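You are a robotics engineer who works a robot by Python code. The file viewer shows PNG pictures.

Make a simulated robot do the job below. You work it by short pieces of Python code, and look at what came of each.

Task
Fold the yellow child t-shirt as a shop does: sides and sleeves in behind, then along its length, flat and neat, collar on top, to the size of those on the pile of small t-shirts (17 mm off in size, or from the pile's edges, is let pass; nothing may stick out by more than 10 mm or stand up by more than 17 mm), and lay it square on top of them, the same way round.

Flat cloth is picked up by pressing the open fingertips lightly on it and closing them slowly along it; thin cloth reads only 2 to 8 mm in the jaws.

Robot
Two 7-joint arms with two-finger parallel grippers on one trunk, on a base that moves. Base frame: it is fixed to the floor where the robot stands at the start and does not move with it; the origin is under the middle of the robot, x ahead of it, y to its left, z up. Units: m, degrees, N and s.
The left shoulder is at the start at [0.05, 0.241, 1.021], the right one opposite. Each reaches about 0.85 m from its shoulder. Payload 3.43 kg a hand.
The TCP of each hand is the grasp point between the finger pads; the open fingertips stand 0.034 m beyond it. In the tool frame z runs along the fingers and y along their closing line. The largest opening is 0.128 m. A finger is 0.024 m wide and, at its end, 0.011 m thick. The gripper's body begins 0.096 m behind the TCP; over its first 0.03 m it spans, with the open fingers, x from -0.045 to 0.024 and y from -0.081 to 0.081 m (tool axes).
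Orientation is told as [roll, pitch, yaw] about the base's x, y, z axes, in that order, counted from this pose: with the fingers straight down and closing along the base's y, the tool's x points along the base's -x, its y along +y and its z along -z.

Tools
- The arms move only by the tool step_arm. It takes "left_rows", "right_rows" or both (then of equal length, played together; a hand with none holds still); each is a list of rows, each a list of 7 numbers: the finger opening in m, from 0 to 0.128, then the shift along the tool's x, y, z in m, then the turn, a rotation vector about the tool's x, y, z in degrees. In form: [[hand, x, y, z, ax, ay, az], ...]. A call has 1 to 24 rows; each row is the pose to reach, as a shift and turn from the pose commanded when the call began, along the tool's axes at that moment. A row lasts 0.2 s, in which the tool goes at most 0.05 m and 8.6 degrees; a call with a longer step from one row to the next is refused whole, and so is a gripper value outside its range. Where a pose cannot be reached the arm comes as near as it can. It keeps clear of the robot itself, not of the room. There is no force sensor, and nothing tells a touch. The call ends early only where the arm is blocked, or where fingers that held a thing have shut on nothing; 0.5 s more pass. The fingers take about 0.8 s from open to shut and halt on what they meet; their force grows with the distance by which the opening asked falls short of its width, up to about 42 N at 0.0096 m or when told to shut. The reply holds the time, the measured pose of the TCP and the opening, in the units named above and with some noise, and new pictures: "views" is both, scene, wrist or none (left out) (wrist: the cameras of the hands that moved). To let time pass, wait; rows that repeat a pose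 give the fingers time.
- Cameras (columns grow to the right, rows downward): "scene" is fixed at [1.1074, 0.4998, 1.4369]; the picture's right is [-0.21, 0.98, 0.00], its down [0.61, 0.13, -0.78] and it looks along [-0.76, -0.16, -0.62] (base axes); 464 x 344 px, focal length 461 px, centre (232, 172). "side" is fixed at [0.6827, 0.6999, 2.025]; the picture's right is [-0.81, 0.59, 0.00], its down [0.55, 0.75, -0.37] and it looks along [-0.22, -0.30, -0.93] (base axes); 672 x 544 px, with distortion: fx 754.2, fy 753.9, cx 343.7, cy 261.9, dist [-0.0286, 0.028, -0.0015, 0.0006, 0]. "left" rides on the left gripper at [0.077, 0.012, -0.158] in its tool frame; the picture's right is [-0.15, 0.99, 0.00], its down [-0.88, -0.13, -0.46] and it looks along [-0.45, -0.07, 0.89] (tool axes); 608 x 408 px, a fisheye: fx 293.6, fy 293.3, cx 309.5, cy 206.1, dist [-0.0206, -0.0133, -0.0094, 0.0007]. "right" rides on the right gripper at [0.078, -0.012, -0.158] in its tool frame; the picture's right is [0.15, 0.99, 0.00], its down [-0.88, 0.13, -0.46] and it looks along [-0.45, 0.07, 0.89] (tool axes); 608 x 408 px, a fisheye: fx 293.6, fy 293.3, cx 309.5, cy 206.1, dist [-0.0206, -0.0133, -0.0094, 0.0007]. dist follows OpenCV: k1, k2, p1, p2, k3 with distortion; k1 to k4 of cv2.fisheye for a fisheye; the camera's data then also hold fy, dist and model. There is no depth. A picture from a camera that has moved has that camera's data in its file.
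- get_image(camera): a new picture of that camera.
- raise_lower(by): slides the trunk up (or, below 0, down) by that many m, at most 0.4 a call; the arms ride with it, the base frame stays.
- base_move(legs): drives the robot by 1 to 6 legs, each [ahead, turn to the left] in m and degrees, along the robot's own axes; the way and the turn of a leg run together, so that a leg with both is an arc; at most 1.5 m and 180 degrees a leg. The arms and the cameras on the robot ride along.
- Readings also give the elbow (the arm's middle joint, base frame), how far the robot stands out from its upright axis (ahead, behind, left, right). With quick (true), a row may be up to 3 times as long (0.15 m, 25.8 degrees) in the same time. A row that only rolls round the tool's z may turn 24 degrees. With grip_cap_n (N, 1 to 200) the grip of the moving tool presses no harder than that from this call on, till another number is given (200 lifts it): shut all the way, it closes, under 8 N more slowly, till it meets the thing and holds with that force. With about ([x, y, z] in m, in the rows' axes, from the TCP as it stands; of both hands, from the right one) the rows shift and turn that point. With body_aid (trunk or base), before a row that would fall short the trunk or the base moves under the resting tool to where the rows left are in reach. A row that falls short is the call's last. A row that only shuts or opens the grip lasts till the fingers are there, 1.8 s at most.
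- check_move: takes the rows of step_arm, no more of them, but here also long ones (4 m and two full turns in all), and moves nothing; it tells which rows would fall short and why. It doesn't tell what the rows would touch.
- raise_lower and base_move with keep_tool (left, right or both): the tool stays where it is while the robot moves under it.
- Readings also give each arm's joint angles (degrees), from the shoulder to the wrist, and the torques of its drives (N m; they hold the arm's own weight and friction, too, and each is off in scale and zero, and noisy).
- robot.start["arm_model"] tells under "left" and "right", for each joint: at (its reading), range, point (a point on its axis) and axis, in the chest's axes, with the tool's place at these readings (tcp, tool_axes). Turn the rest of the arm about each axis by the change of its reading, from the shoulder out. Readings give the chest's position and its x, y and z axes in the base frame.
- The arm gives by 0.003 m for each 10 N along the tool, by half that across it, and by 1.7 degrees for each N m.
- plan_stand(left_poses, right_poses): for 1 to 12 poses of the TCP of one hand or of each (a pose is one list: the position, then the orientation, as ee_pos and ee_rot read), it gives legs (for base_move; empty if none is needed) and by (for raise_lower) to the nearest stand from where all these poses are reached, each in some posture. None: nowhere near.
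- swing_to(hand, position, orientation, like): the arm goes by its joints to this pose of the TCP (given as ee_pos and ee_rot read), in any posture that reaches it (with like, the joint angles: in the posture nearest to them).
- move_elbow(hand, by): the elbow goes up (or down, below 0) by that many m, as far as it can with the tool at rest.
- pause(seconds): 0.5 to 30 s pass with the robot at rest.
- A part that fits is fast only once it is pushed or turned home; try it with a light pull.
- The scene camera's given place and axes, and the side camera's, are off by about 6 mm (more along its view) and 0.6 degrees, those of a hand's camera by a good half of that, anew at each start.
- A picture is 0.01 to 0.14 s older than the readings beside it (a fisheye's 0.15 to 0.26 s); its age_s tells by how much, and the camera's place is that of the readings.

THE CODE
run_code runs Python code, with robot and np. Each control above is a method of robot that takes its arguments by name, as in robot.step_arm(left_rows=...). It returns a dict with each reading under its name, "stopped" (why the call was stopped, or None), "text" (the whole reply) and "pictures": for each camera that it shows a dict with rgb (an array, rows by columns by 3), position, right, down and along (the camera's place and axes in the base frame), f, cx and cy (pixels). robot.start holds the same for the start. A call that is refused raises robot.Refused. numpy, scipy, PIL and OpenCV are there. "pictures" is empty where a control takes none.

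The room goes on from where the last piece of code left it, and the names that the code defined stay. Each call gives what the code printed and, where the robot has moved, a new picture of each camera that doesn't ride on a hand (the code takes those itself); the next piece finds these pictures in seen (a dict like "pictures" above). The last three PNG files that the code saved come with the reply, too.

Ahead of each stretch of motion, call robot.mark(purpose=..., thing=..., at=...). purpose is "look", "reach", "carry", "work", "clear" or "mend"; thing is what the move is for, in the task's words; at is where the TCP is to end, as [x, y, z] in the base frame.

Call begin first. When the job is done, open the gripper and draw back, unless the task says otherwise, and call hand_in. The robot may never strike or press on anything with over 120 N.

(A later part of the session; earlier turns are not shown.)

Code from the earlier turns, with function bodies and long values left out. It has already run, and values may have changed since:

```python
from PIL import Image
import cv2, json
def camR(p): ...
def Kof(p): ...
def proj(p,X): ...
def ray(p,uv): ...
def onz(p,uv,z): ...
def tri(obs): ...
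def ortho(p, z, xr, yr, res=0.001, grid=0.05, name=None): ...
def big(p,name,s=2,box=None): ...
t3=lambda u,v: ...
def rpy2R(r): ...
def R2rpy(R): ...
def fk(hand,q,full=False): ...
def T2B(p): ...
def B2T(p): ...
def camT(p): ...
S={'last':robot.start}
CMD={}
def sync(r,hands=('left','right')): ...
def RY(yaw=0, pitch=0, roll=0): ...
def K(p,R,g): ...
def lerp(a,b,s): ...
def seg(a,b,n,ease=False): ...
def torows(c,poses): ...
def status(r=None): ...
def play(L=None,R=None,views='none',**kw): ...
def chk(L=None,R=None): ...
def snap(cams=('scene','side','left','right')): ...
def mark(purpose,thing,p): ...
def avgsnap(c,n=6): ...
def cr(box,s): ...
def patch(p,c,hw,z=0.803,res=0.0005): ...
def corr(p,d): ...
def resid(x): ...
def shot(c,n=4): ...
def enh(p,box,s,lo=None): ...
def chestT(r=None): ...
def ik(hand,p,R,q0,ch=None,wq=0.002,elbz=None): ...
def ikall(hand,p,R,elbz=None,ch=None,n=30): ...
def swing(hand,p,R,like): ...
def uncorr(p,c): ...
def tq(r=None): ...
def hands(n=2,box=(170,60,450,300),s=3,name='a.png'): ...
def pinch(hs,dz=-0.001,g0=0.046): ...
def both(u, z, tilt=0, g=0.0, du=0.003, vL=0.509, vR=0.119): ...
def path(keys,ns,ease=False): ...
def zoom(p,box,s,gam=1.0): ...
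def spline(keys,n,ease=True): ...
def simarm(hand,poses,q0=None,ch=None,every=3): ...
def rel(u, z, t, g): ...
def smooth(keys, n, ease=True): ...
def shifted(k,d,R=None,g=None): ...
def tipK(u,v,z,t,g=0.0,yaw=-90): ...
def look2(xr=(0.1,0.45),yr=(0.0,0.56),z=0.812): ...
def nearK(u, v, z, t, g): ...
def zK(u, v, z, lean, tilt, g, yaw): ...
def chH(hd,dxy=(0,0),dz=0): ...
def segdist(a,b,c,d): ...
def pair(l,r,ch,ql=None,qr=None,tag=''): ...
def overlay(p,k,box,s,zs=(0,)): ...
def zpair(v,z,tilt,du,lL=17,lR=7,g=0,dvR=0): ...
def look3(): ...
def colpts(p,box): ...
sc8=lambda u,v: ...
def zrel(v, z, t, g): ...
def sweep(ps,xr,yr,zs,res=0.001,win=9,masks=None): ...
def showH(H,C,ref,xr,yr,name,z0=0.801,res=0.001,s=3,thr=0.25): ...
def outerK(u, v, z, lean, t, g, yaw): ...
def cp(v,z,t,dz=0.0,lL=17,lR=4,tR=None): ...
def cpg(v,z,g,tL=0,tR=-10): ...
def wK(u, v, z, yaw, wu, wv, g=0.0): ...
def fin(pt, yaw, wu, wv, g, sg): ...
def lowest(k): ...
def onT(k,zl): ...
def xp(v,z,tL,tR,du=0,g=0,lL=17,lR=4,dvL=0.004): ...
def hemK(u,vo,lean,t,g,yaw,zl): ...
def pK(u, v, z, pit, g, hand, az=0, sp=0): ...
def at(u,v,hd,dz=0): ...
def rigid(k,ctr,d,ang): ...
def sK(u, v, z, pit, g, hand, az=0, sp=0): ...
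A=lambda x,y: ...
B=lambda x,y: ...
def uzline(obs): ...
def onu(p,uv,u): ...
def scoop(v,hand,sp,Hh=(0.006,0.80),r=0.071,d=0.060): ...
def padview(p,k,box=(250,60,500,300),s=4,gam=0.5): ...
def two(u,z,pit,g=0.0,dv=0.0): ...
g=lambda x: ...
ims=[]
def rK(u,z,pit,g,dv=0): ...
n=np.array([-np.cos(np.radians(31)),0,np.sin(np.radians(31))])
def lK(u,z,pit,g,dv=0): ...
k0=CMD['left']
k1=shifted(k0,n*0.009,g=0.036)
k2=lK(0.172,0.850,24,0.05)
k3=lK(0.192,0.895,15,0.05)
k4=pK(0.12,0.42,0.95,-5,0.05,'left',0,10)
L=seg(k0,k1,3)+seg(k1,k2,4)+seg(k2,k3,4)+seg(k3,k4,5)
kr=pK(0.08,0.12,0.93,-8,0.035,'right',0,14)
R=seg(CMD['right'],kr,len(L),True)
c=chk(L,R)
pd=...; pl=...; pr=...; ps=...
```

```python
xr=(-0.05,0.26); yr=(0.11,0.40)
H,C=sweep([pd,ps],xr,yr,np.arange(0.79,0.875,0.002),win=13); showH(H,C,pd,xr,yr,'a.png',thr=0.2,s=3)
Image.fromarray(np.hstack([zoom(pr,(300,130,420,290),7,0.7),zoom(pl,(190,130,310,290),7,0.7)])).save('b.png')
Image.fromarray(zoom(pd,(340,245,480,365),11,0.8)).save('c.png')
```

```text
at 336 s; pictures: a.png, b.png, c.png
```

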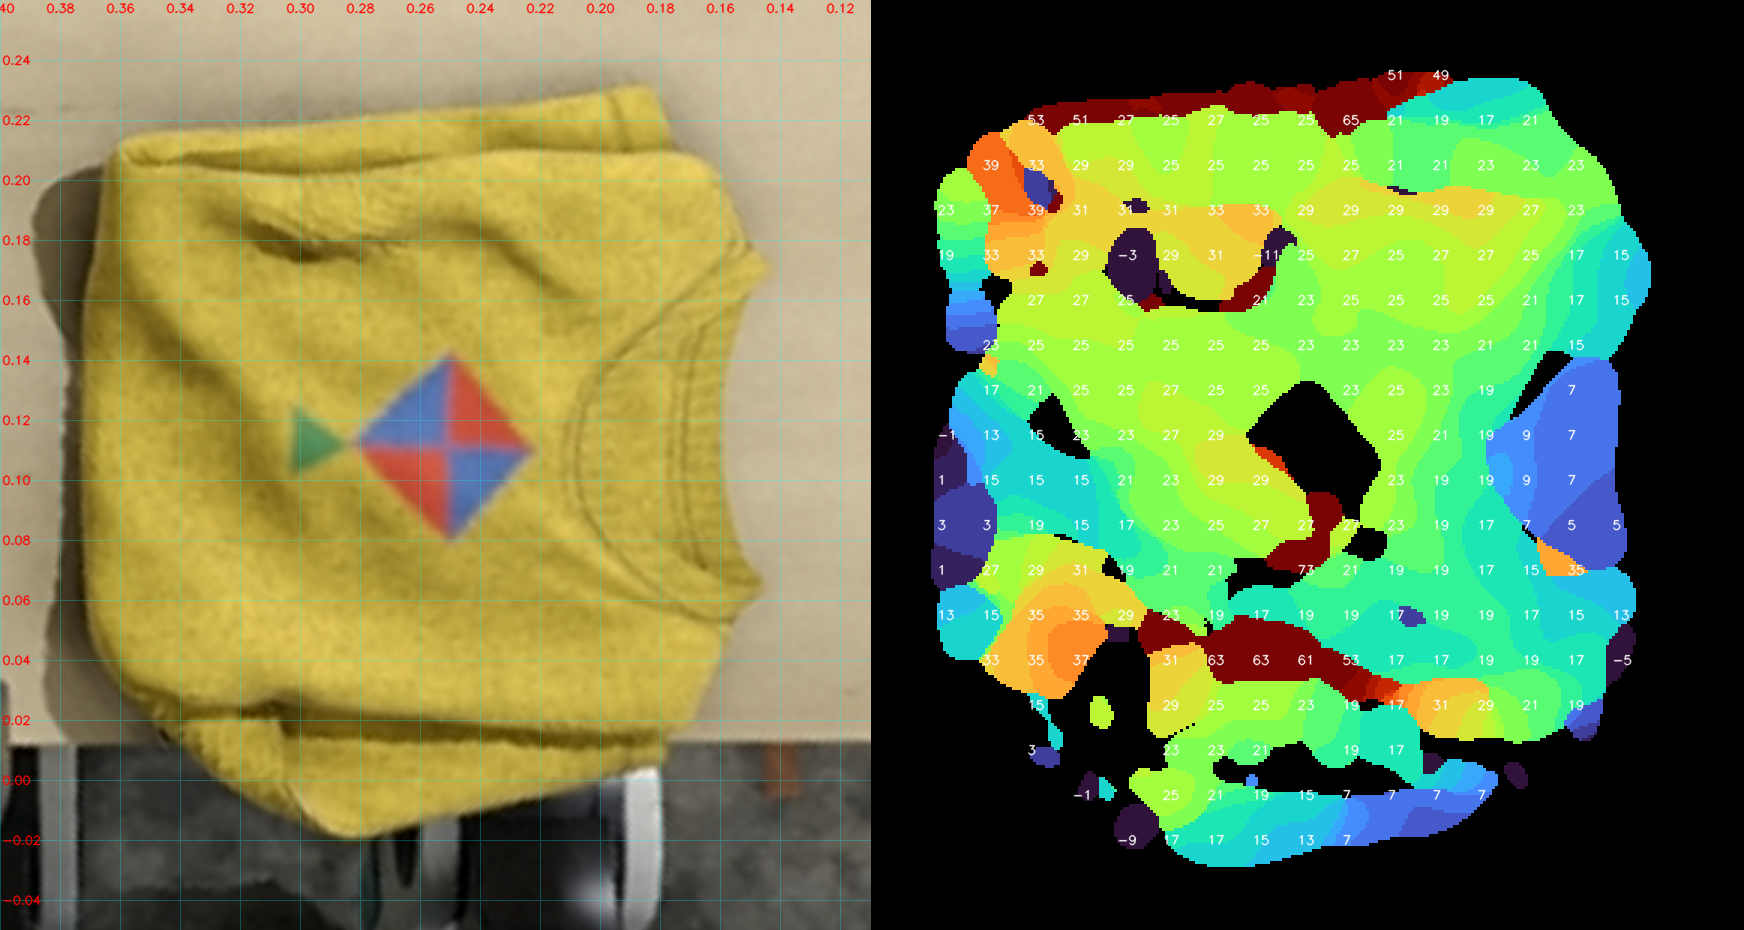

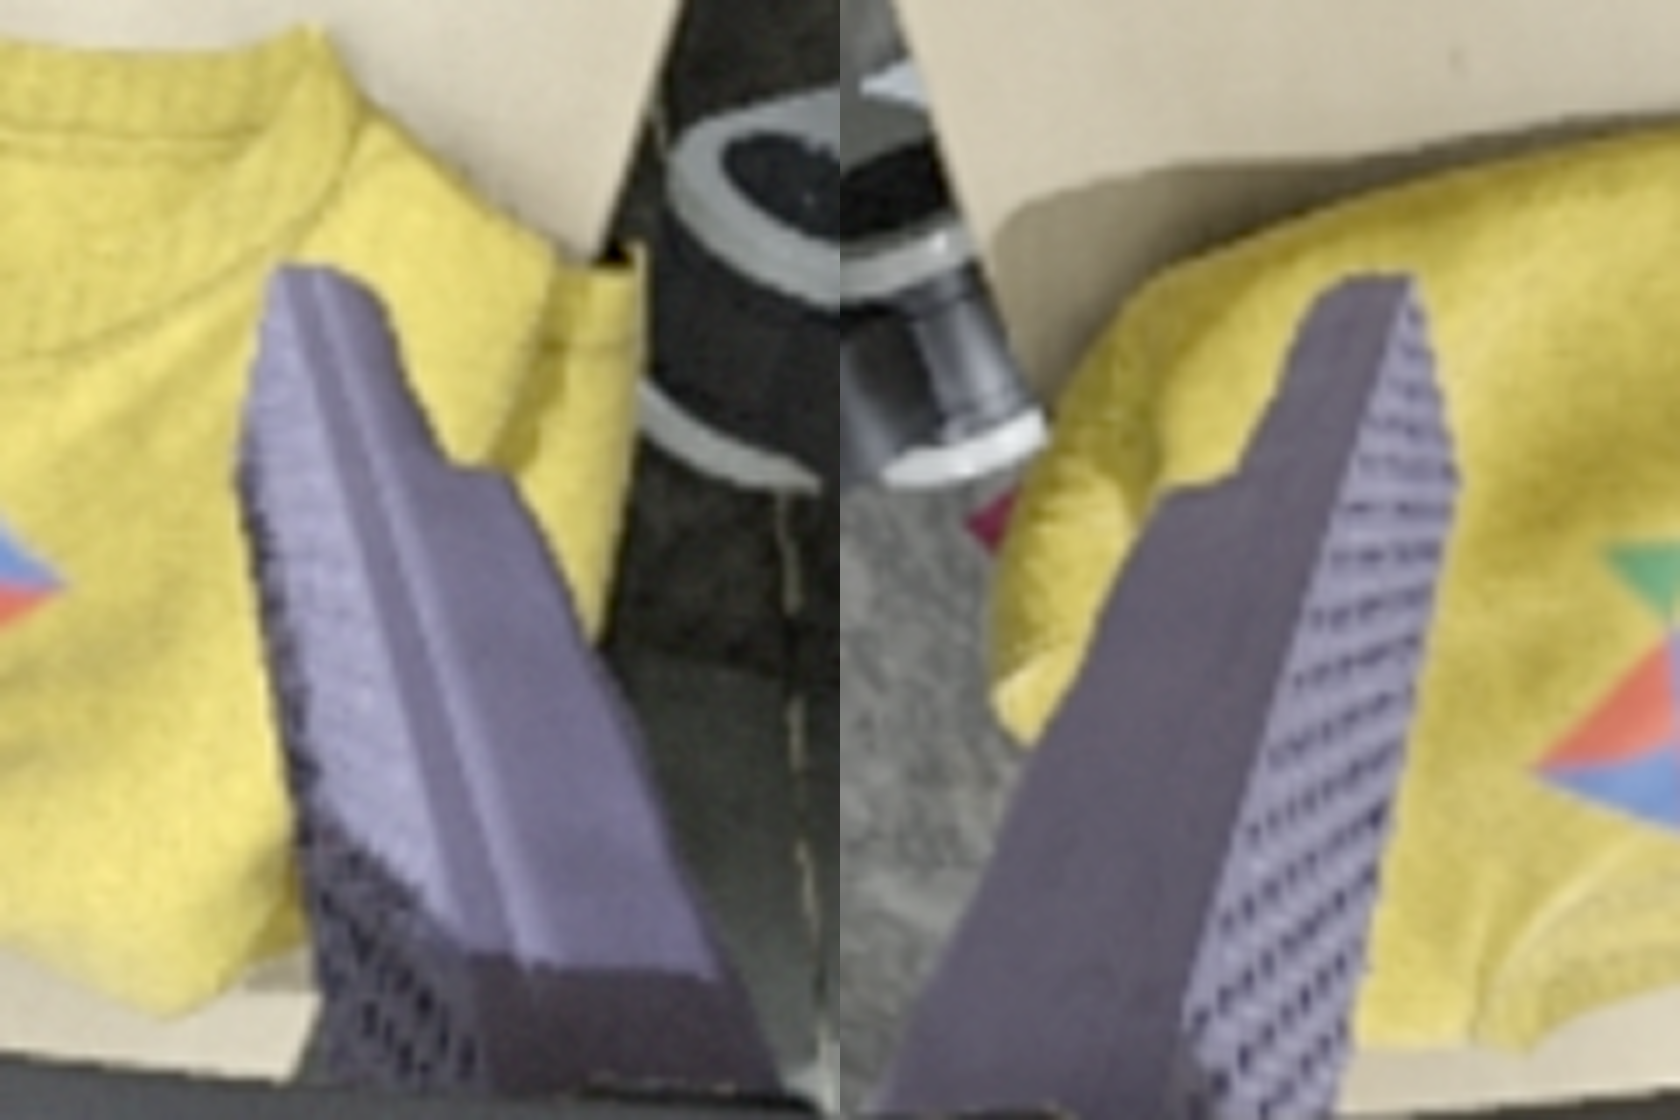

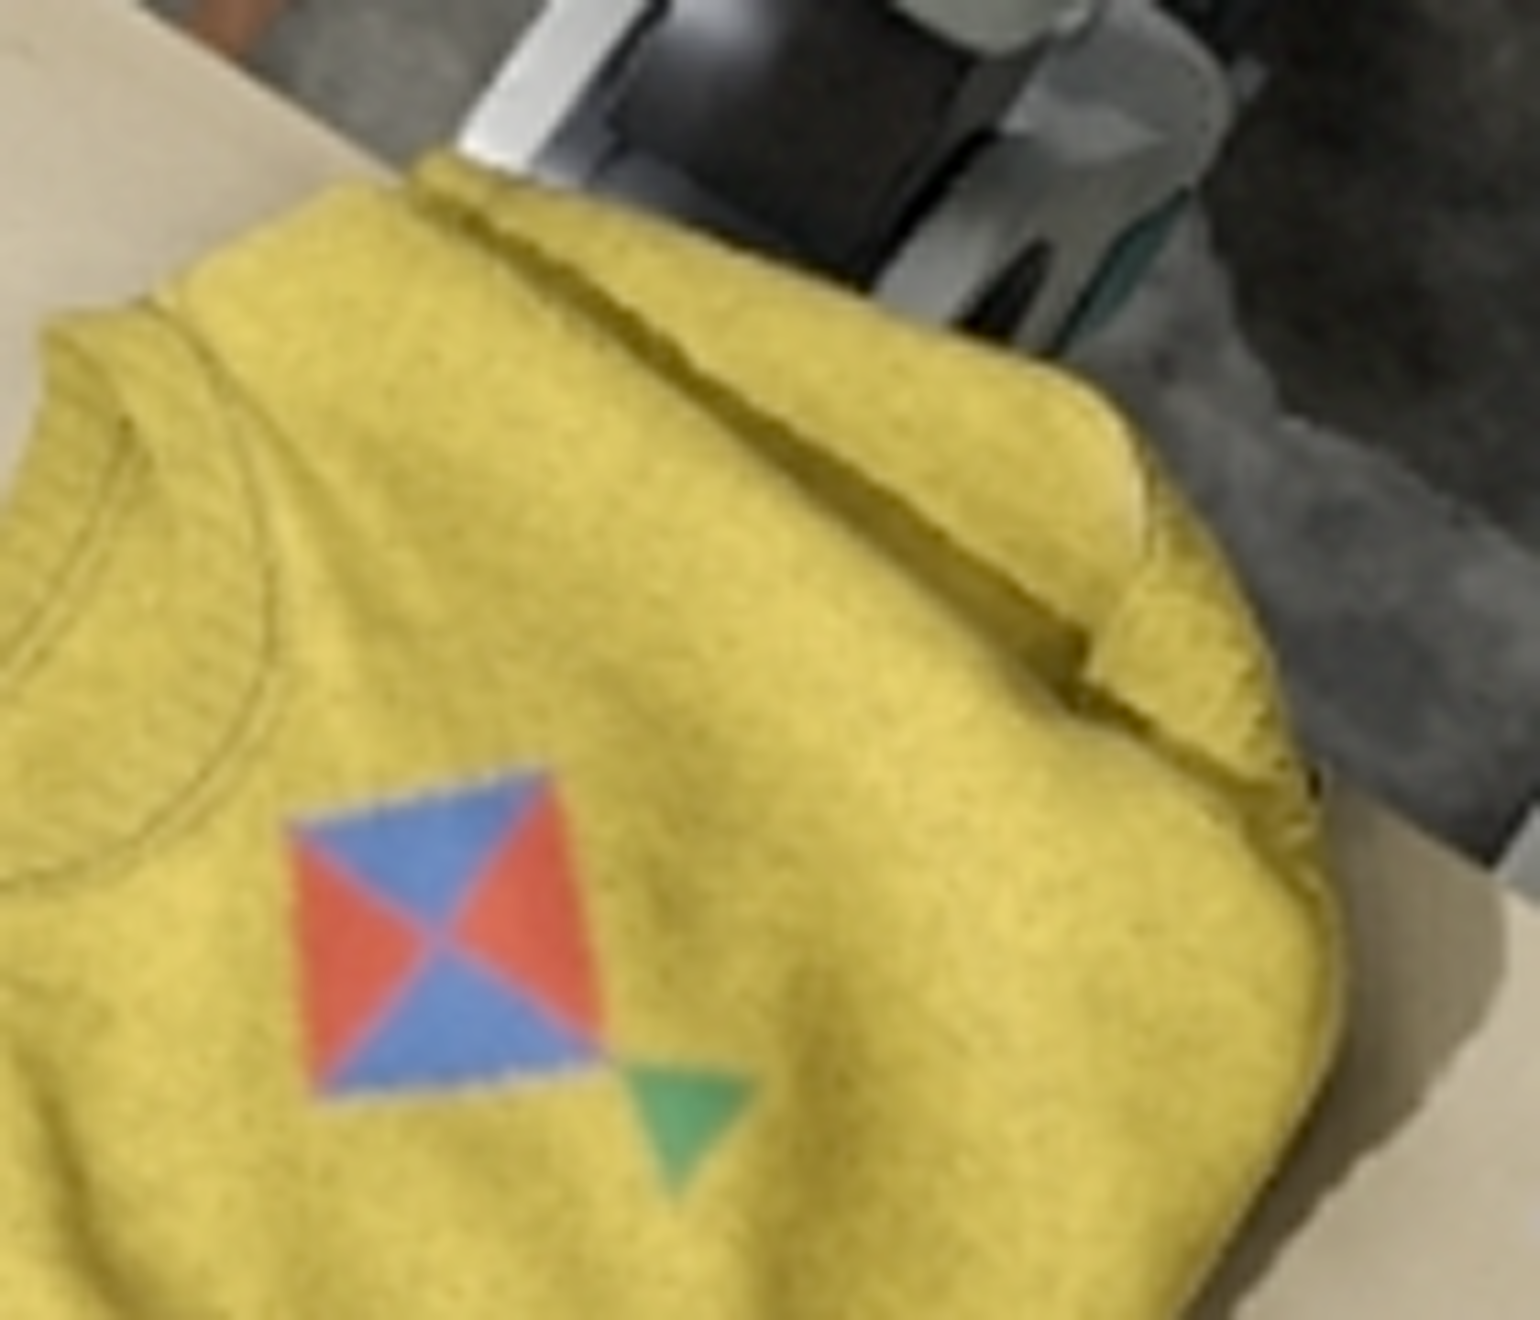

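```python
c0,_=chestT(); print(c0, [ (j['range']) for j in robot.start['arm_model']['left']['joints']] if 'joints' in robot.start['arm_model']['left'] else robot.start['arm_model']['left'].keys())
SPL,SPR,XL,XR=42,-22,0.035,-0.05
def t4(u,v,z,pit,az,g=0.0):
    a=np.radians(az); lat=np.array([-np.sin(a),np.cos(a)])
    l=np.array([u,v])+XL*lat; r_=np.array([u,v])+XR*lat
    return pK(l[0],l[1],z,pit,g,'left',az,SPL),pK(r_[0],r_[1],z,pit,g,'right',az,SPR)
print('pick-up'); ql=qr=None
ch=at(-0.557,0.285,0)
for (u,v,z,pit,az) in [(0.0,0.17,0.9,-20,0),(-0.02,0.17,0.81,-60,0),(-0.02,0.17,0.81,-90,0),(0.05,0.17,0.75,-100,0),(-0.02,0.17,0.81,-90,0),(-0.03,0.17,0.9,-45,0),(-0.03,0.19,0.98,0,0),(-0.03,0.2,0.98,0,30),(-0.03,0.2,0.98,0,60),(-0.03,0.2,0.98,0,90)]:
    ql,qr=pair(*t4(u,v,z,pit,az),ch,ql,qr,str((u,v,z,pit,az)))
for dz in (0,0.12):
  print('lay',dz); q1,q2=ql,qr
  ch=at(-0.36,0.285,0,dz)
  for (u,v,z,pit,az) in [(0.14,0.15,0.96,0,90),(0.14,0.22,0.88,18,90),(0.14,0.29,0.825,35,90),(0.14,0.34,0.90,20,90)]:
    q1,q2=pair(*t4(u,v,z,pit,az),ch,q1,q2,str((u,v,z,pit,az)))
for (bu,bv,hd,dz) in [(-0.30,0.33,90,0.12),(-0.30,0.36,100,0.12),(-0.26,0.36,90,0.16)]:
  print('pile',bu,bv,hd,dz); q1,q2=ql,qr
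  ch=at(bu,bv,hd,dz)
  for (u,v,z,pit,az) in [(0.04,0.82,1.0,0,180),(-0.04,0.82,0.92,18,180),(-0.11,0.82,0.855,35,180),(-0.16,0.82,0.93,20,180)]:
    q1,q2=pair(*t4(u,v,z,pit,az),ch,q1,q2,str((u,v,z,pit,az)))
```

```text
[-0.3055  0.2855  1.0439] dict_keys(['at', 'range', 'point', 'axis', 'slides', 'tcp', 'tool_axes'])
pick-up
(0.0, 0.17, 0.9, -20, 0) L [ 86.  25. -77.  89.  92. -56. -35.] 0.0 R [ 107.   21.  -96.   88.   79. -103.  -23.] 0.0 gap 0.155
(-0.02, 0.17, 0.81, -60, 0) L [ 48.  30. -69. 113.  17. -42. -27.] 0.0 R [  91.   23. -113.  120.   29. -107.   23.] 0.0 gap 0.155
(-0.02, 0.17, 0.81, -90, 0) L [ 20.  22. -53. 107. -24. -17. -38.] 0.0 R [  98.   -3. -147.  111.   29. -115.   68.] 0.0063 gap 0.15
(0.05, 0.17, 0.75, -100, 0) L [ 17.   5. -36.  75. -26.  14. -56.] 0.0 R [  77.   -1. -147.   80.    8. -111.   62.] 0.0 gap 0.156
(-0.02, 0.17, 0.81, -90, 0) L [ 16.  19. -48. 107. -13. -16. -53.] 0.0 R [  98.   -3. -147.  111.   29. -115.   68.] 0.0064 gap 0.15
(-0.03, 0.17, 0.9, -45, 0) L [ 47.  14. -41. 115.  42. -76. -45.] 0.0 R [ 120.   22. -114.  118.   67.  -93.   12.] 0.0 gap 0.155
(-0.03, 0.19, 0.98, 0, 0) L [  73.    2.  -27.   74.   73. -106.  -33.] 0.0 R [ 116.    8. -100.   60.  101. -115.  -43.] 0.0 gap 0.155
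(-0.03, 0.2, 0.98, 0, 30) L [  65.    2.  -28.  101.   55. -108.    3.] 0.0 R [ 117.   11.  -98.   68.   95. -107.  -67.] 0.0 gap 0.155
(-0.03, 0.2, 0.98, 0, 60) L [  69.   -3.  -42.  109.   37. -115.   39.] 0.0 R [117.  16. -95.  76.  92. -98. -93.] 0.0 gap 0.154
(-0.03, 0.2, 0.98, 0, 90) L [  93.   -6.  -67.   95.   49. -115.   84.] 0.0 R [ 114.   21.  -91.   81.   92.  -90. -120.] 0.0 gap 0.131
lay 0
(0.14, 0.15, 0.96, 0, 90) L [  92.  -15.  -70.   90.   47. -115.   88.] 0.0 R [ 114.   32.  -91.   94.   91.  -89. -118.] 0.0 gap 0.134
(0.14, 0.22, 0.88, 18, 90) L [  74.    9.  -72.  120.   37. -104.  100.] 0.0 R [ 109.    9. -101.   84.   83.  -94. -110.] 0.0 gap 0.142
(0.14, 0.29, 0.825, 35, 90) L [ 57.  36. -70. 135.  26. -78. 103.] 0.0 R [ 101.  -19. -110.   56.   80. -101. -116.] 0.0 gap 0.133
(0.14, 0.34, 0.9, 20, 90) L [ 74.  35. -63. 136.  48. -97.  95.] 0.0 R [ 108.  -16.  -99.   55.   84.  -99. -116.] 0.0 gap 0.133
lay 0.12
(0.14, 0.15, 0.96, 0, 90) L [  80.  -12.  -83.   95.   38. -107.   95.] 0.0 R [ 103.   35.  -98.  102.   80.  -79. -111.] 0.0 gap 0.146
(0.14, 0.22, 0.88, 18, 90) L [ 67.  13. -88. 117.  23. -90. 107.] 0.0 R [  97.    8. -107.   86.   73.  -87. -104.] 0.0 gap 0.15
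(0.14, 0.29, 0.825, 35, 90) L [ 54.  38. -90. 125.   6. -61. 115.] 0.0 R [  85.  -22. -115.   48.   70.  -94. -113.] 0.0 gap 0.14
(0.14, 0.34, 0.9, 20, 90) L [ 69.  40. -87. 135.  27. -81. 104.] 0.0 R [  94.  -16. -103.   58.   74.  -92. -109.] 0.0 gap 0.144
pile -0.3 0.33 90 0.12
(0.04, 0.82, 1.0, 0, 180) L [ 99. -23. -90.  77.  56. -82.  98.] 0.0895 R [ 108.   64.  -96.  103.   86.  -80. -141.] 0.0 gap 0.142
(-0.04, 0.82, 0.92, 18, 180) L [ 77. -23. -90.  80.  32. -87. 109.] 0.0017 R [ 101.   43. -105.  107.   68.  -87. -117.] 0.0 gap 0.138
(-0.11, 0.82, 0.855, 35, 180) L [ 65.  -0. -97. 102.  13. -75. 125.] 0.0 R [  92.   17. -112.   93.   61.  -97. -107.] 0.0 gap 0.145
(-0.16, 0.82, 0.93, 20, 180) L [ 77.  -1. -89. 109.  32. -92. 113.] 0.0 R [  98.   22. -100.   98.   70.  -95. -108.] 0.0 gap 0.144
pile -0.3 0.36 100 0.12
(0.04, 0.82, 1.0, 0, 180) L [102. -23. -90.  87.  59. -75. 100.] 0.1254 R [ 111.   86.  -95.  118.   84.  -87. -138.] 0.0 gap 0.14
(-0.04, 0.82, 0.92, 18, 180) L [ 71. -23. -90.  89.  28. -84. 105.] 0.0353 R [ 100.   62. -103.  124.   65.  -94. -111.] 0.0 gap 0.147
(-0.11, 0.82, 0.855, 35, 180) L [ 60.  -9. -97. 100.  11. -74. 119.] 0.0 R [  90.   32. -110.  110.   60. -105.  -97.] 0.0 gap 0.151
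(-0.16, 0.82, 0.93, 20, 180) L [ 72. -11. -88. 106.  29. -93. 107.] 0.0 R [  97.   37.  -98.  115.   70. -102.  -98.] 0.0 gap 0.15
pile -0.26 0.36 90 0.16
(0.04, 0.82, 1.0, 0, 180) L [ 90. -23. -90.  83.  48. -90. 102.] 0.0678 R [ 105.   65.  -99.  114.   81.  -77. -129.] 0.0 gap 0.148
(-0.04, 0.82, 0.92, 18, 180) L [  79.  -18. -100.   92.   34.  -87.  121.] 0.0 R [  97.   38. -107.  112.   64.  -87. -106.] 0.0 gap 0.148
(-0.11, 0.82, 0.855, 35, 180) L [  69.    4. -109.  109.    9.  -75.  138.] 0.0 R [  88.   10. -114.   92.   61.  -98. -100.] 0.0 gap 0.149
(-0.16, 0.82, 0.93, 20, 180) L [  81.    4. -101.  119.   31.  -90.  126.] 0.0 R [  94.   15. -102.   99.   68.  -96. -100.] 0.0 gap 0.151
at 336 s; pictures: none, as the robot has not moved
```

```python
AM=robot.start['arm_model']; print(AM['left']['range'],AM['right']['range'])
lo={h:np.array(AM[h]['range'])[:,0] for h in AM if h in('left','right')}; hi={h:np.array(AM[h]['range'])[:,1] for h in lo}
def evalpath(poses,ch,ql,qr):
    m=1e9;gap=1e9;err=0;vmax=0
    for l,r_ in poses:
        ql,el,pl_=ik('left',l['p'],l['R'],ql,ch); qr,er,pr_=ik('right',r_['p'],r_['R'],qr,ch)
        err=max(err,el,er); m=min(m,(ql-lo['left']).min(),(hi['left']-ql).min(),(qr-lo['right']).min(),(hi['right']-qr).min(),ql[3]-25,qr[3]-25)
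        gap=min(gap,segdist(pl_[3],pl_[5],pr_[3],pr_[5]),segdist(pl_[5],l['p']-l['R'][:,2]*0.1,pr_[3],pr_[5]),segdist(pl_[3],pl_[5],pr_[5],r_['p']-r_['R'][:,2]*0.1))
        vmax=max(vmax,max(p_[1] for p_ in list(pl_)+list(pr_)))
    return err,m,gap,vmax
PP=[t4(*x) for x in [(0.09,0.82,0.99,25,180),(-0.02,0.82,0.93,30,180),(-0.11,0.82,0.855,40,180),(-0.17,0.82,0.93,25,180)]]
res=[]
for bu in (-0.24,-0.30,-0.36):
  for bv in (0.30,0.36,0.42):
    for hd in (60,70,80,90):
      for dz in (0.06,0.14,0.22):
        e,m,gp,vm=evalpath(PP,at(bu,bv,hd,dz),np.array([70,0,-95,100,20,-80,120.]),np.array([95,25,-108,100,65,-92,-110.]))
        if e<1e-3: res.append((round(m,1),round(gp,3),round(vm,3),bu,bv,hd,dz))
for x in sorted(res,reverse=True)[:20]: print(x)
```

```text
[[-66.0, 170.0], [-23.0, 147.0], [-147.0, 147.0], [2.0, 144.0], [-164.0, 164.0], [-115.0, 115.0], [-172.0, 172.0]] [[-66.0, 170.0], [-23.0, 147.0], [-147.0, 147.0], [2.0, 144.0], [-164.0, 164.0], [-115.0, 115.0], [-172.0, 172.0]]
(np.float64(3.2), np.float64(0.097), np.float64(0.83), -0.24, 0.42, 70, 0.22)
(np.float64(1.9), np.float64(0.122), np.float64(0.789), -0.24, 0.3, 80, 0.22)
(np.float64(1.7), np.float64(0.083), np.float64(0.789), -0.3, 0.3, 70, 0.14)
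(np.float64(1.6), np.float64(0.108), np.float64(0.789), -0.24, 0.3, 80, 0.14)
(np.float64(1.1), np.float64(0.026), np.float64(0.789), -0.36, 0.3, 60, 0.06)
(np.float64(1.0), np.float64(0.112), np.float64(0.789), -0.24, 0.36, 70, 0.14)
(np.float64(0.5), np.float64(0.064), np.float64(0.789), -0.3, 0.3, 70, 0.06)
(np.float64(0.3), np.float64(0.092), np.float64(0.789), -0.24, 0.3, 80, 0.06)
(np.float64(0.1), np.float64(0.082), np.float64(0.851), -0.3, 0.42, 60, 0.22)
(np.float64(0.0), np.float64(0.133), np.float64(0.789), -0.24, 0.36, 80, 0.22)
(np.float64(0.0), np.float64(0.125), np.float64(0.789), -0.24, 0.36, 70, 0.22)
(np.float64(0.0), np.float64(0.102), np.float64(0.807), -0.3, 0.36, 60, 0.22)
(np.float64(0.0), np.float64(0.1), np.float64(0.789), -0.3, 0.3, 70, 0.22)
(np.float64(0.0), np.float64(0.096), np.float64(0.793), -0.24, 0.36, 70, 0.06)
(np.float64(0.0), np.float64(0.087), np.float64(0.818), -0.3, 0.36, 60, 0.14)
(np.float64(0.0), np.float64(0.068), np.float64(0.831), -0.3, 0.36, 60, 0.06)
(np.float64(0.0), np.float64(0.058), np.float64(0.874), -0.3, 0.42, 60, 0.06)
(np.float64(0.0), np.float64(0.054), np.float64(0.875), -0.3, 0.42, 60, 0.14)
(np.float64(0.0), np.float64(0.052), np.float64(0.789), -0.36, 0.3, 60, 0.14)
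at 336 s; pictures: none, as the robot has not moved
```

```python
kp=onT(wK(0.1095,0.227,0.81,-90,0,15,0.128),0.807)
ctr=(0.1095,0.227)
kup=shifted(kp,[0,0.012,0.06])
L=seg(CMD['left'],kup,7,True)+seg(kup,shifted(kp,[0,0,0.015]),2)+seg(shifted(kp,[0,0,0.015]),kp,3)
kr=pK(0.03,0.06,0.93,-12,0.128,'right',0,14)
R=seg(CMD['right'],kr,len(L),True)
L2=[]
N=16
for i in range(1,N+1):
    s=i/N; s=0.5*s+0.5*(0.5-0.5*np.cos(np.pi*s))
    L2.append(rigid(kp,ctr,[0.05*np.sin(s*np.pi*0.6),0.048*s,0],89*s))
kend=rigid(kp,ctr,[0.053-0.1095,0.048,0],89)
L3=seg(L2[-1],kend,8,True)
c=chk(L,R); c2=chk(L+L2+L3)
if 'every row is in reach' in c['text'] and 'every row is in reach' in c2['text']:
    mark('mend','yellow t-shirt: turn it on the table, fold end to the front edge',kend['p'])
    r=play(L,R); print(tq())
    r=play(L2); status(r)
    ps=shot('scene');pd=shot('side');pl=shot('left');pr=shot('right')
    a=ortho(pd,0.825,(-0.06,0.30),(0.08,0.44),res=0.0004); b=ortho(pl,0.825,(-0.06,0.30),(0.08,0.44),res=0.0004)
    Image.fromarray(g(np.hstack([a,b]))).save('a.png'); big(ps,'b.png',6,(190,130,380,290))
```

```text
every row is in reach
every row is in reach
tq [13.16, 0.9, 5.59, 0.59, 0.03, 0.29, 0.14] [6.09, -1.22, 4.71, -2.87, -0.11, 0.51, 0.02]
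None
left T [0.1482 0.2749 0.8441] err [-0.1 -0.2  1.2] rpy [  0.3 -15.   -1. ] w 0.1274 q [99.8, 11.8, -95.3, 98.9, 84.0, -84.5, 86.4] elb [0.0469 0.5722 1.093 ]
right T [0.023  0.0515 0.9627] err [-0.1 -0.2  0.4] rpy [-12.6 -13.8  93.3] w 0.128 q [101.9, 74.8, -68.0, 134.0, 112.1, -93.1, -27.6] elb [-0.1574 -0.2497  1.07  ]
t 342.4 base T [-0.3047  0.2854] 0.1 chest z 1.0424 out [0.48, 0.28, 0.34, 0.6] stopped None
at 342 s; pictures: scene, side, a.png, b.png
```

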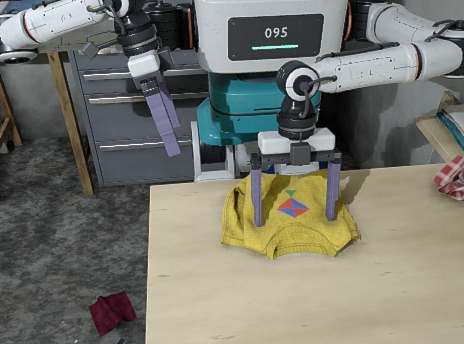

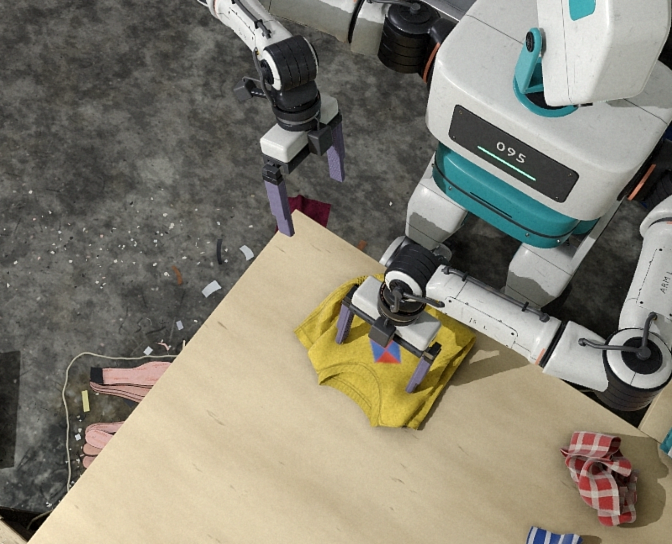

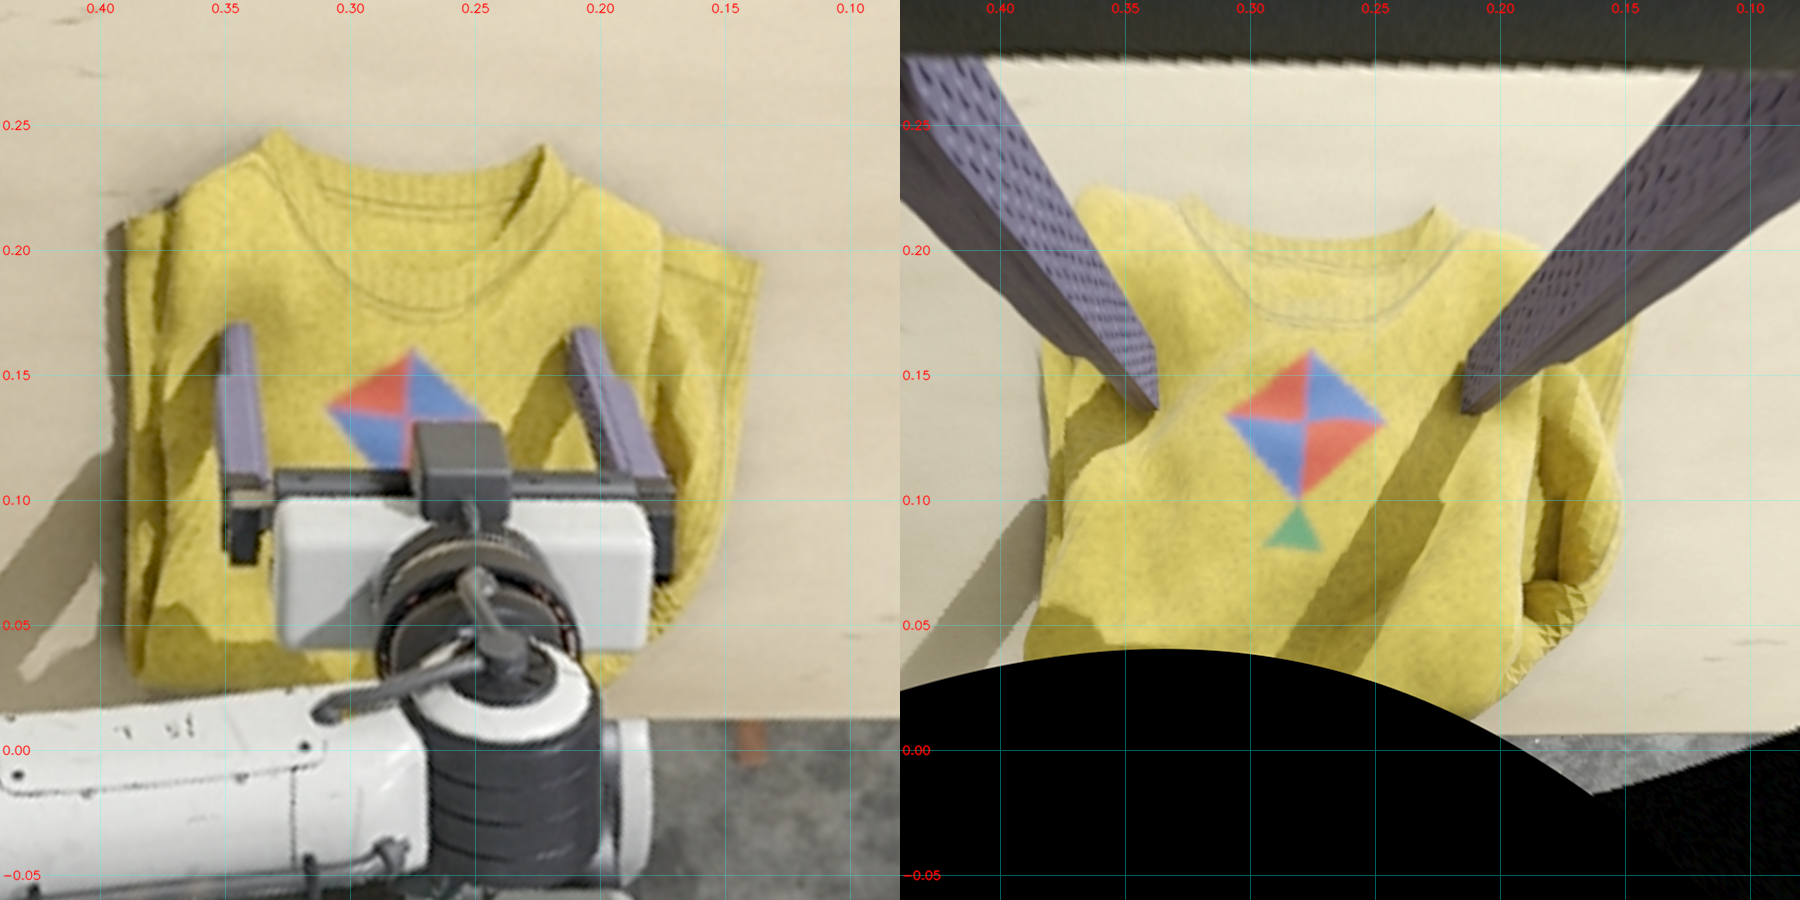

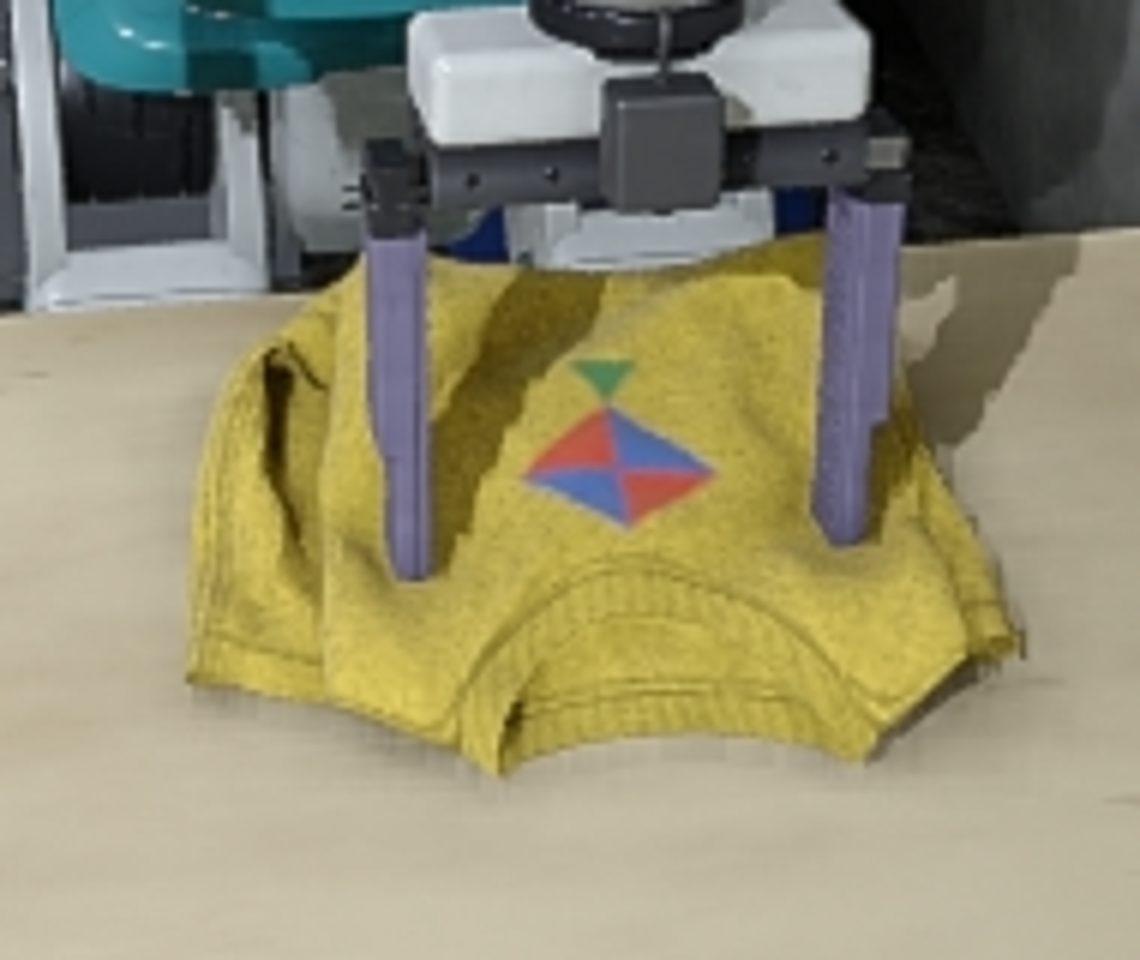

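```python
r=play(L3)
mark('reach','yellow t-shirt: fold end',[-0.05,0.24,0.80])
r=robot.base_move(legs=[[-0.235,0]],keep_tool='left'); S['last']=r; status(r)
ps=shot('scene');pd=shot('side');pl=shot('left');pr=shot('right')
a=ortho(pd,0.825,(-0.16,0.20),(0.08,0.44),res=0.0004); b=ortho(pl,0.825,(-0.16,0.20),(0.08,0.44),res=0.0004)
Image.fromarray(g(np.hstack([a,b]))).save('a.png')
Image.fromarray(np.hstack([pl['rgb'],pr['rgb']])).resize((1824,612),Image.BICUBIC).save('c.png')
```

```text
left T [0.0416 0.2773 0.8442] err [-2.6  2.1  1.3] rpy [  0.2 -15.   -0.7] w 0.1274 q [96.2, 3.5, -94.7, 64.3, 84.4, -81.5, 60.5] elb [-0.1867  0.5277  1.075 ]
right T [-0.2136  0.0515  0.9626] err [-236.7   -0.3    0.3] rpy [-12.6 -13.8  93.5] w 0.128 q [101.7, 74.9, -68.1, 134.1, 111.9, -92.9, -27.7] elb [-0.393  -0.2502  1.071 ]
t 349.9 base T [-0.5446  0.2816] 0.6 chest z 1.0435 out [0.61, 0.28, 0.3, 0.6] stopped None
at 350 s; pictures: scene, side, a.png, c.png
```

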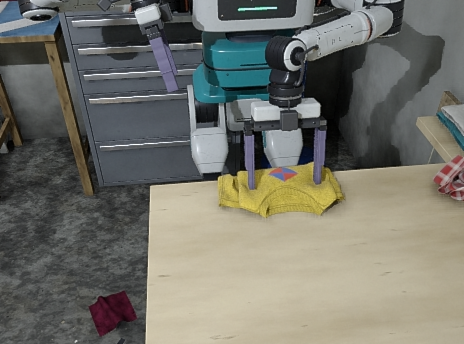

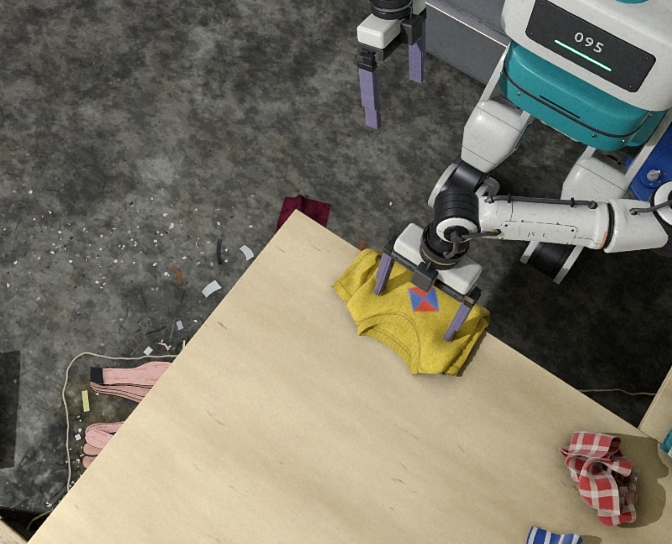

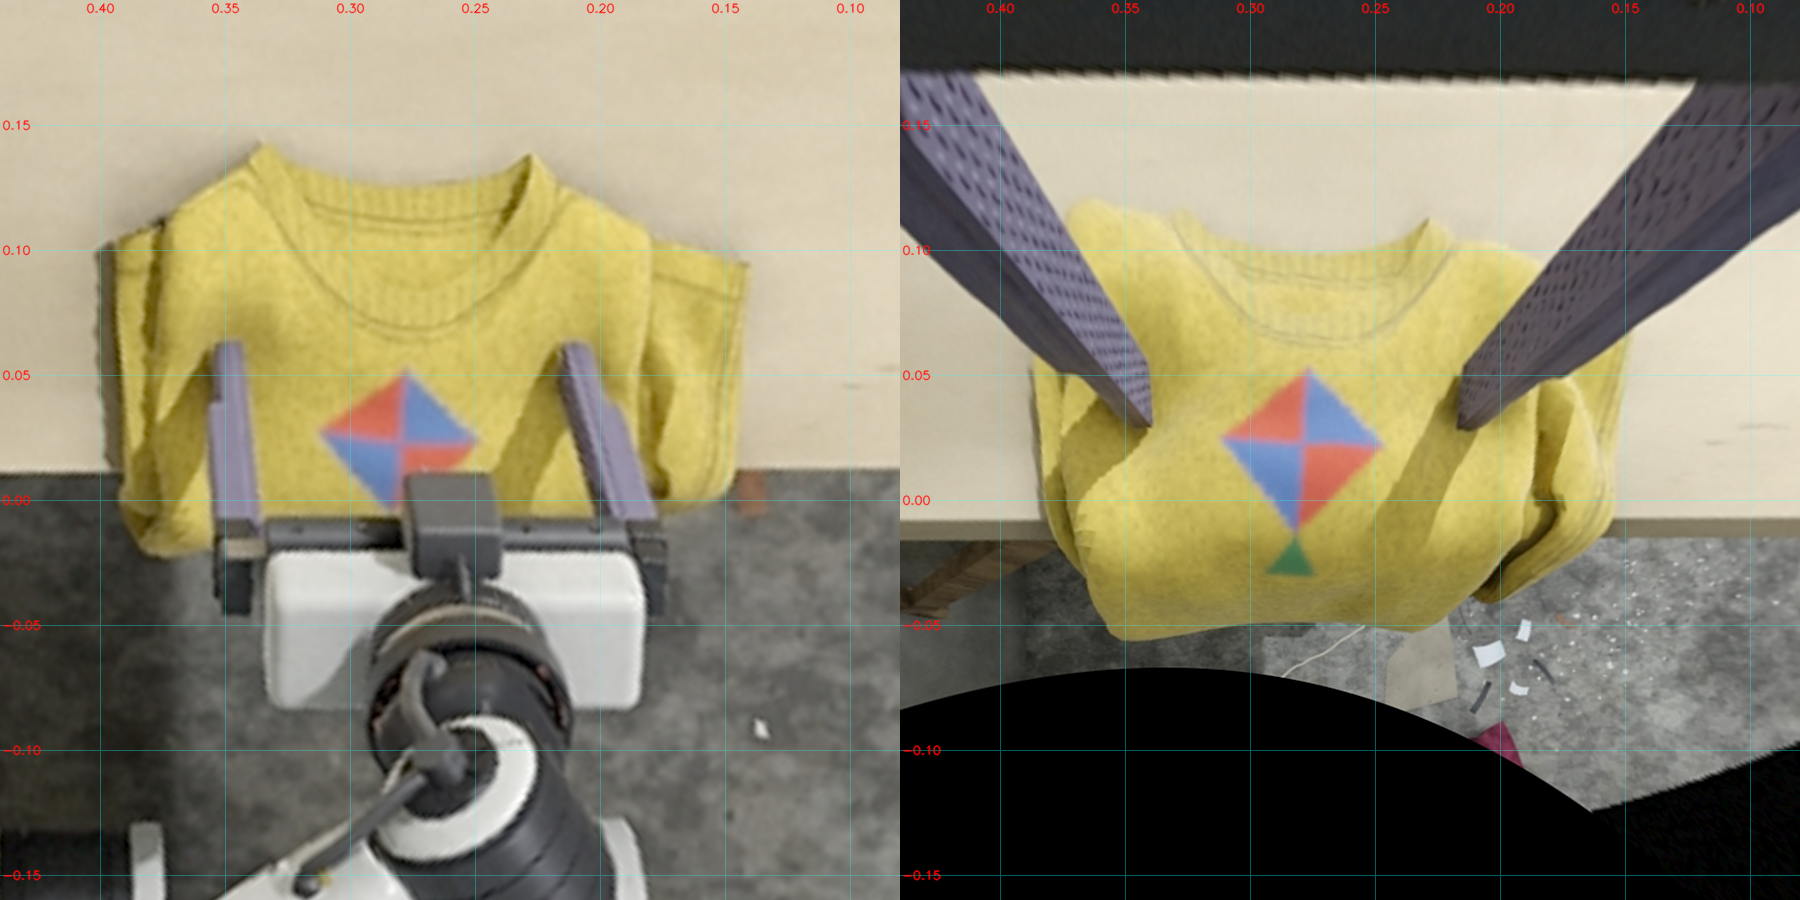

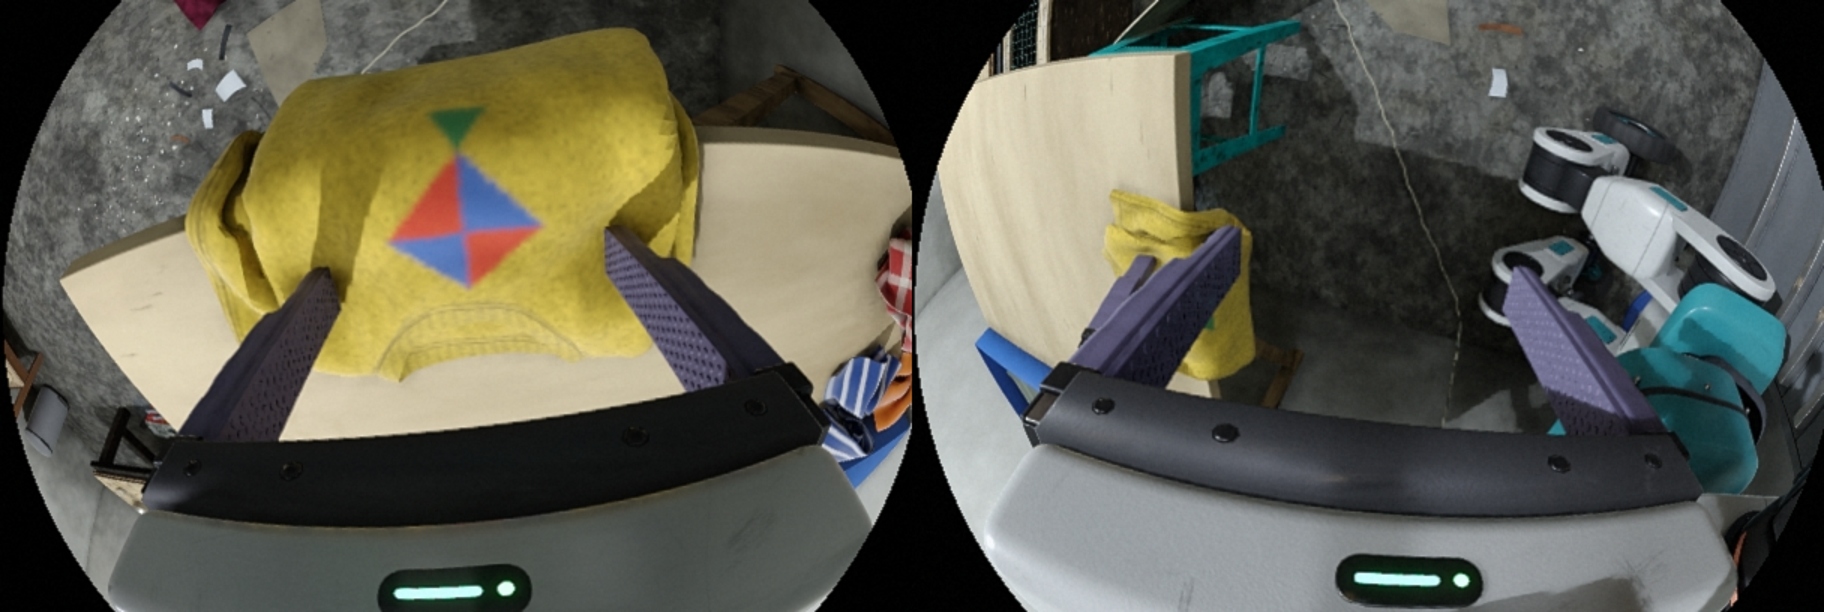

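```python
sync(r); CMD['left']['g']=0.128; CMD['right']['g']=0.128
k1=sK(-0.085,0.238,0.70,-98,0.128,'right',0,10)
km=pK(-0.12,0.17,0.84,-58,0.128,'right',0,12)
R=seg(CMD['right'],km,8)+seg(km,k1,9,True)
c=chk(None,R)
if 'every row is in reach' in c['text']:
    mark('reach','yellow t-shirt: fold end',k1['p'])
    r=play(None,R); status(r)
    pl=shot('left');pr=shot('right')
    im=zoom(pr,(170,40,470,300),5,0.7).copy()
    for u_,col in [(0.0,(255,0,0)),(-0.03,(0,255,255))]:
      for z_ in np.arange(0.68,0.85,0.02):
        uv=(proj(pr,[[u_,v_,z_] for v_ in np.linspace(0.16,0.38,12)])-np.array([170,40])+0.5)*5
        for j,(x_,y_) in enumerate(uv): cv2.circle(im,(int(x_),int(y_)),2,col,-1)
        cv2.putText(im,f'{z_:.2f}',tuple(uv[0].astype(int)),0,0.5,col,1)
    Image.fromarray(im).save('a.png')
    Image.fromarray(np.hstack([pl['rgb'],pr['rgb']])).resize((1824,612),Image.BICUBIC).save('c.png')
```

```text
right hand would fall short: row 3, 4, 5, 6, 7, 8, 9, 10, 11, 12, 13, 14, 15, 16, 17 (row 3: joint 4 at its end (1 is at the shoulder); short by 0.02 m and 6.0 degrees; another posture of the arm reaches the last pose; with body_aid the robot looks for a place from which the rows are in reach)
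at 350 s; pictures: scene, side
```

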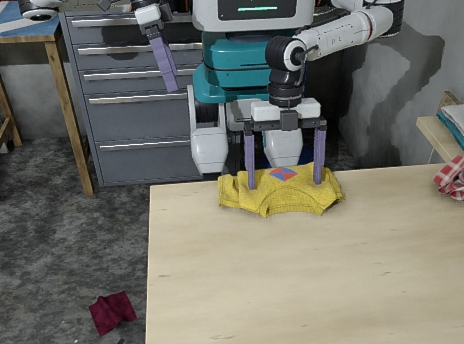

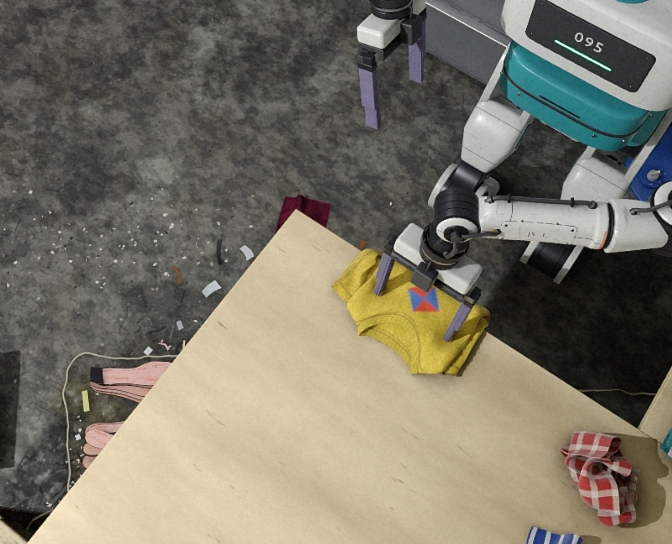

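```python
km=pK(-0.085,0.11,0.82,-32,0.128,'right',0,13); km2=pK(-0.08,0.19,0.775,-68,0.128,'right',0,11)
R=seg(CMD['right'],km,6)+seg(km,km2,6)+seg(km2,k1,6,True)
def hangview(pr,name,box=(170,40,470,300)):
    im=zoom(pr,box,5,0.7).copy()
    for u_,col in [(0.0,(255,0,0)),(-0.03,(0,255,255))]:
      for z_ in np.arange(0.68,0.85,0.02):
        uv=(proj(pr,[[u_,v_,z_] for v_ in np.linspace(0.16,0.38,12)])-np.array(box[:2])+0.5)*5
        for j,(x_,y_) in enumerate(uv): cv2.circle(im,(int(x_),int(y_)),2,col,-1)
        cv2.putText(im,f'{z_:.2f}',tuple(uv[0].astype(int)),0,0.5,col,1)
    Image.fromarray(im).save(name)
c=chk(None,R)
if 'every row is in reach' in c['text']:
    mark('reach','yellow t-shirt: fold end',k1['p'])
    r=play(None,R); status(r)
    pl=shot('left');pr=shot('right'); hangview(pr,'a.png')
    Image.fromarray(np.hstack([pl['rgb'],pr['rgb']])).resize((1824,612),Image.BICUBIC).save('c.png')
```

```text
every row is in reach
left T [0.0413 0.2772 0.8451] err [-0.3 -0.1  0.9] rpy [  0.3 -15.   -0.7] w 0.1274 q [96.2, 3.4, -94.6, 64.4, 84.3, -81.6, 60.5] elb [-0.186   0.5264  1.076 ]
right T [-0.1273  0.2322  0.7589] err [-0.2  0.1  0.2] rpy [-97.9   1.4  99.7] w 0.128 q [44.3, 27.5, -114.1, 111.8, -64.2, -96.7, 15.9] elb [-0.298  -0.0818  0.835 ]
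t 354.2 base T [-0.5447  0.2816] 0.6 chest z 1.0439 out [0.61, 0.28, 0.3, 0.43] stopped None
at 354 s; pictures: scene, side, a.png, c.png
```

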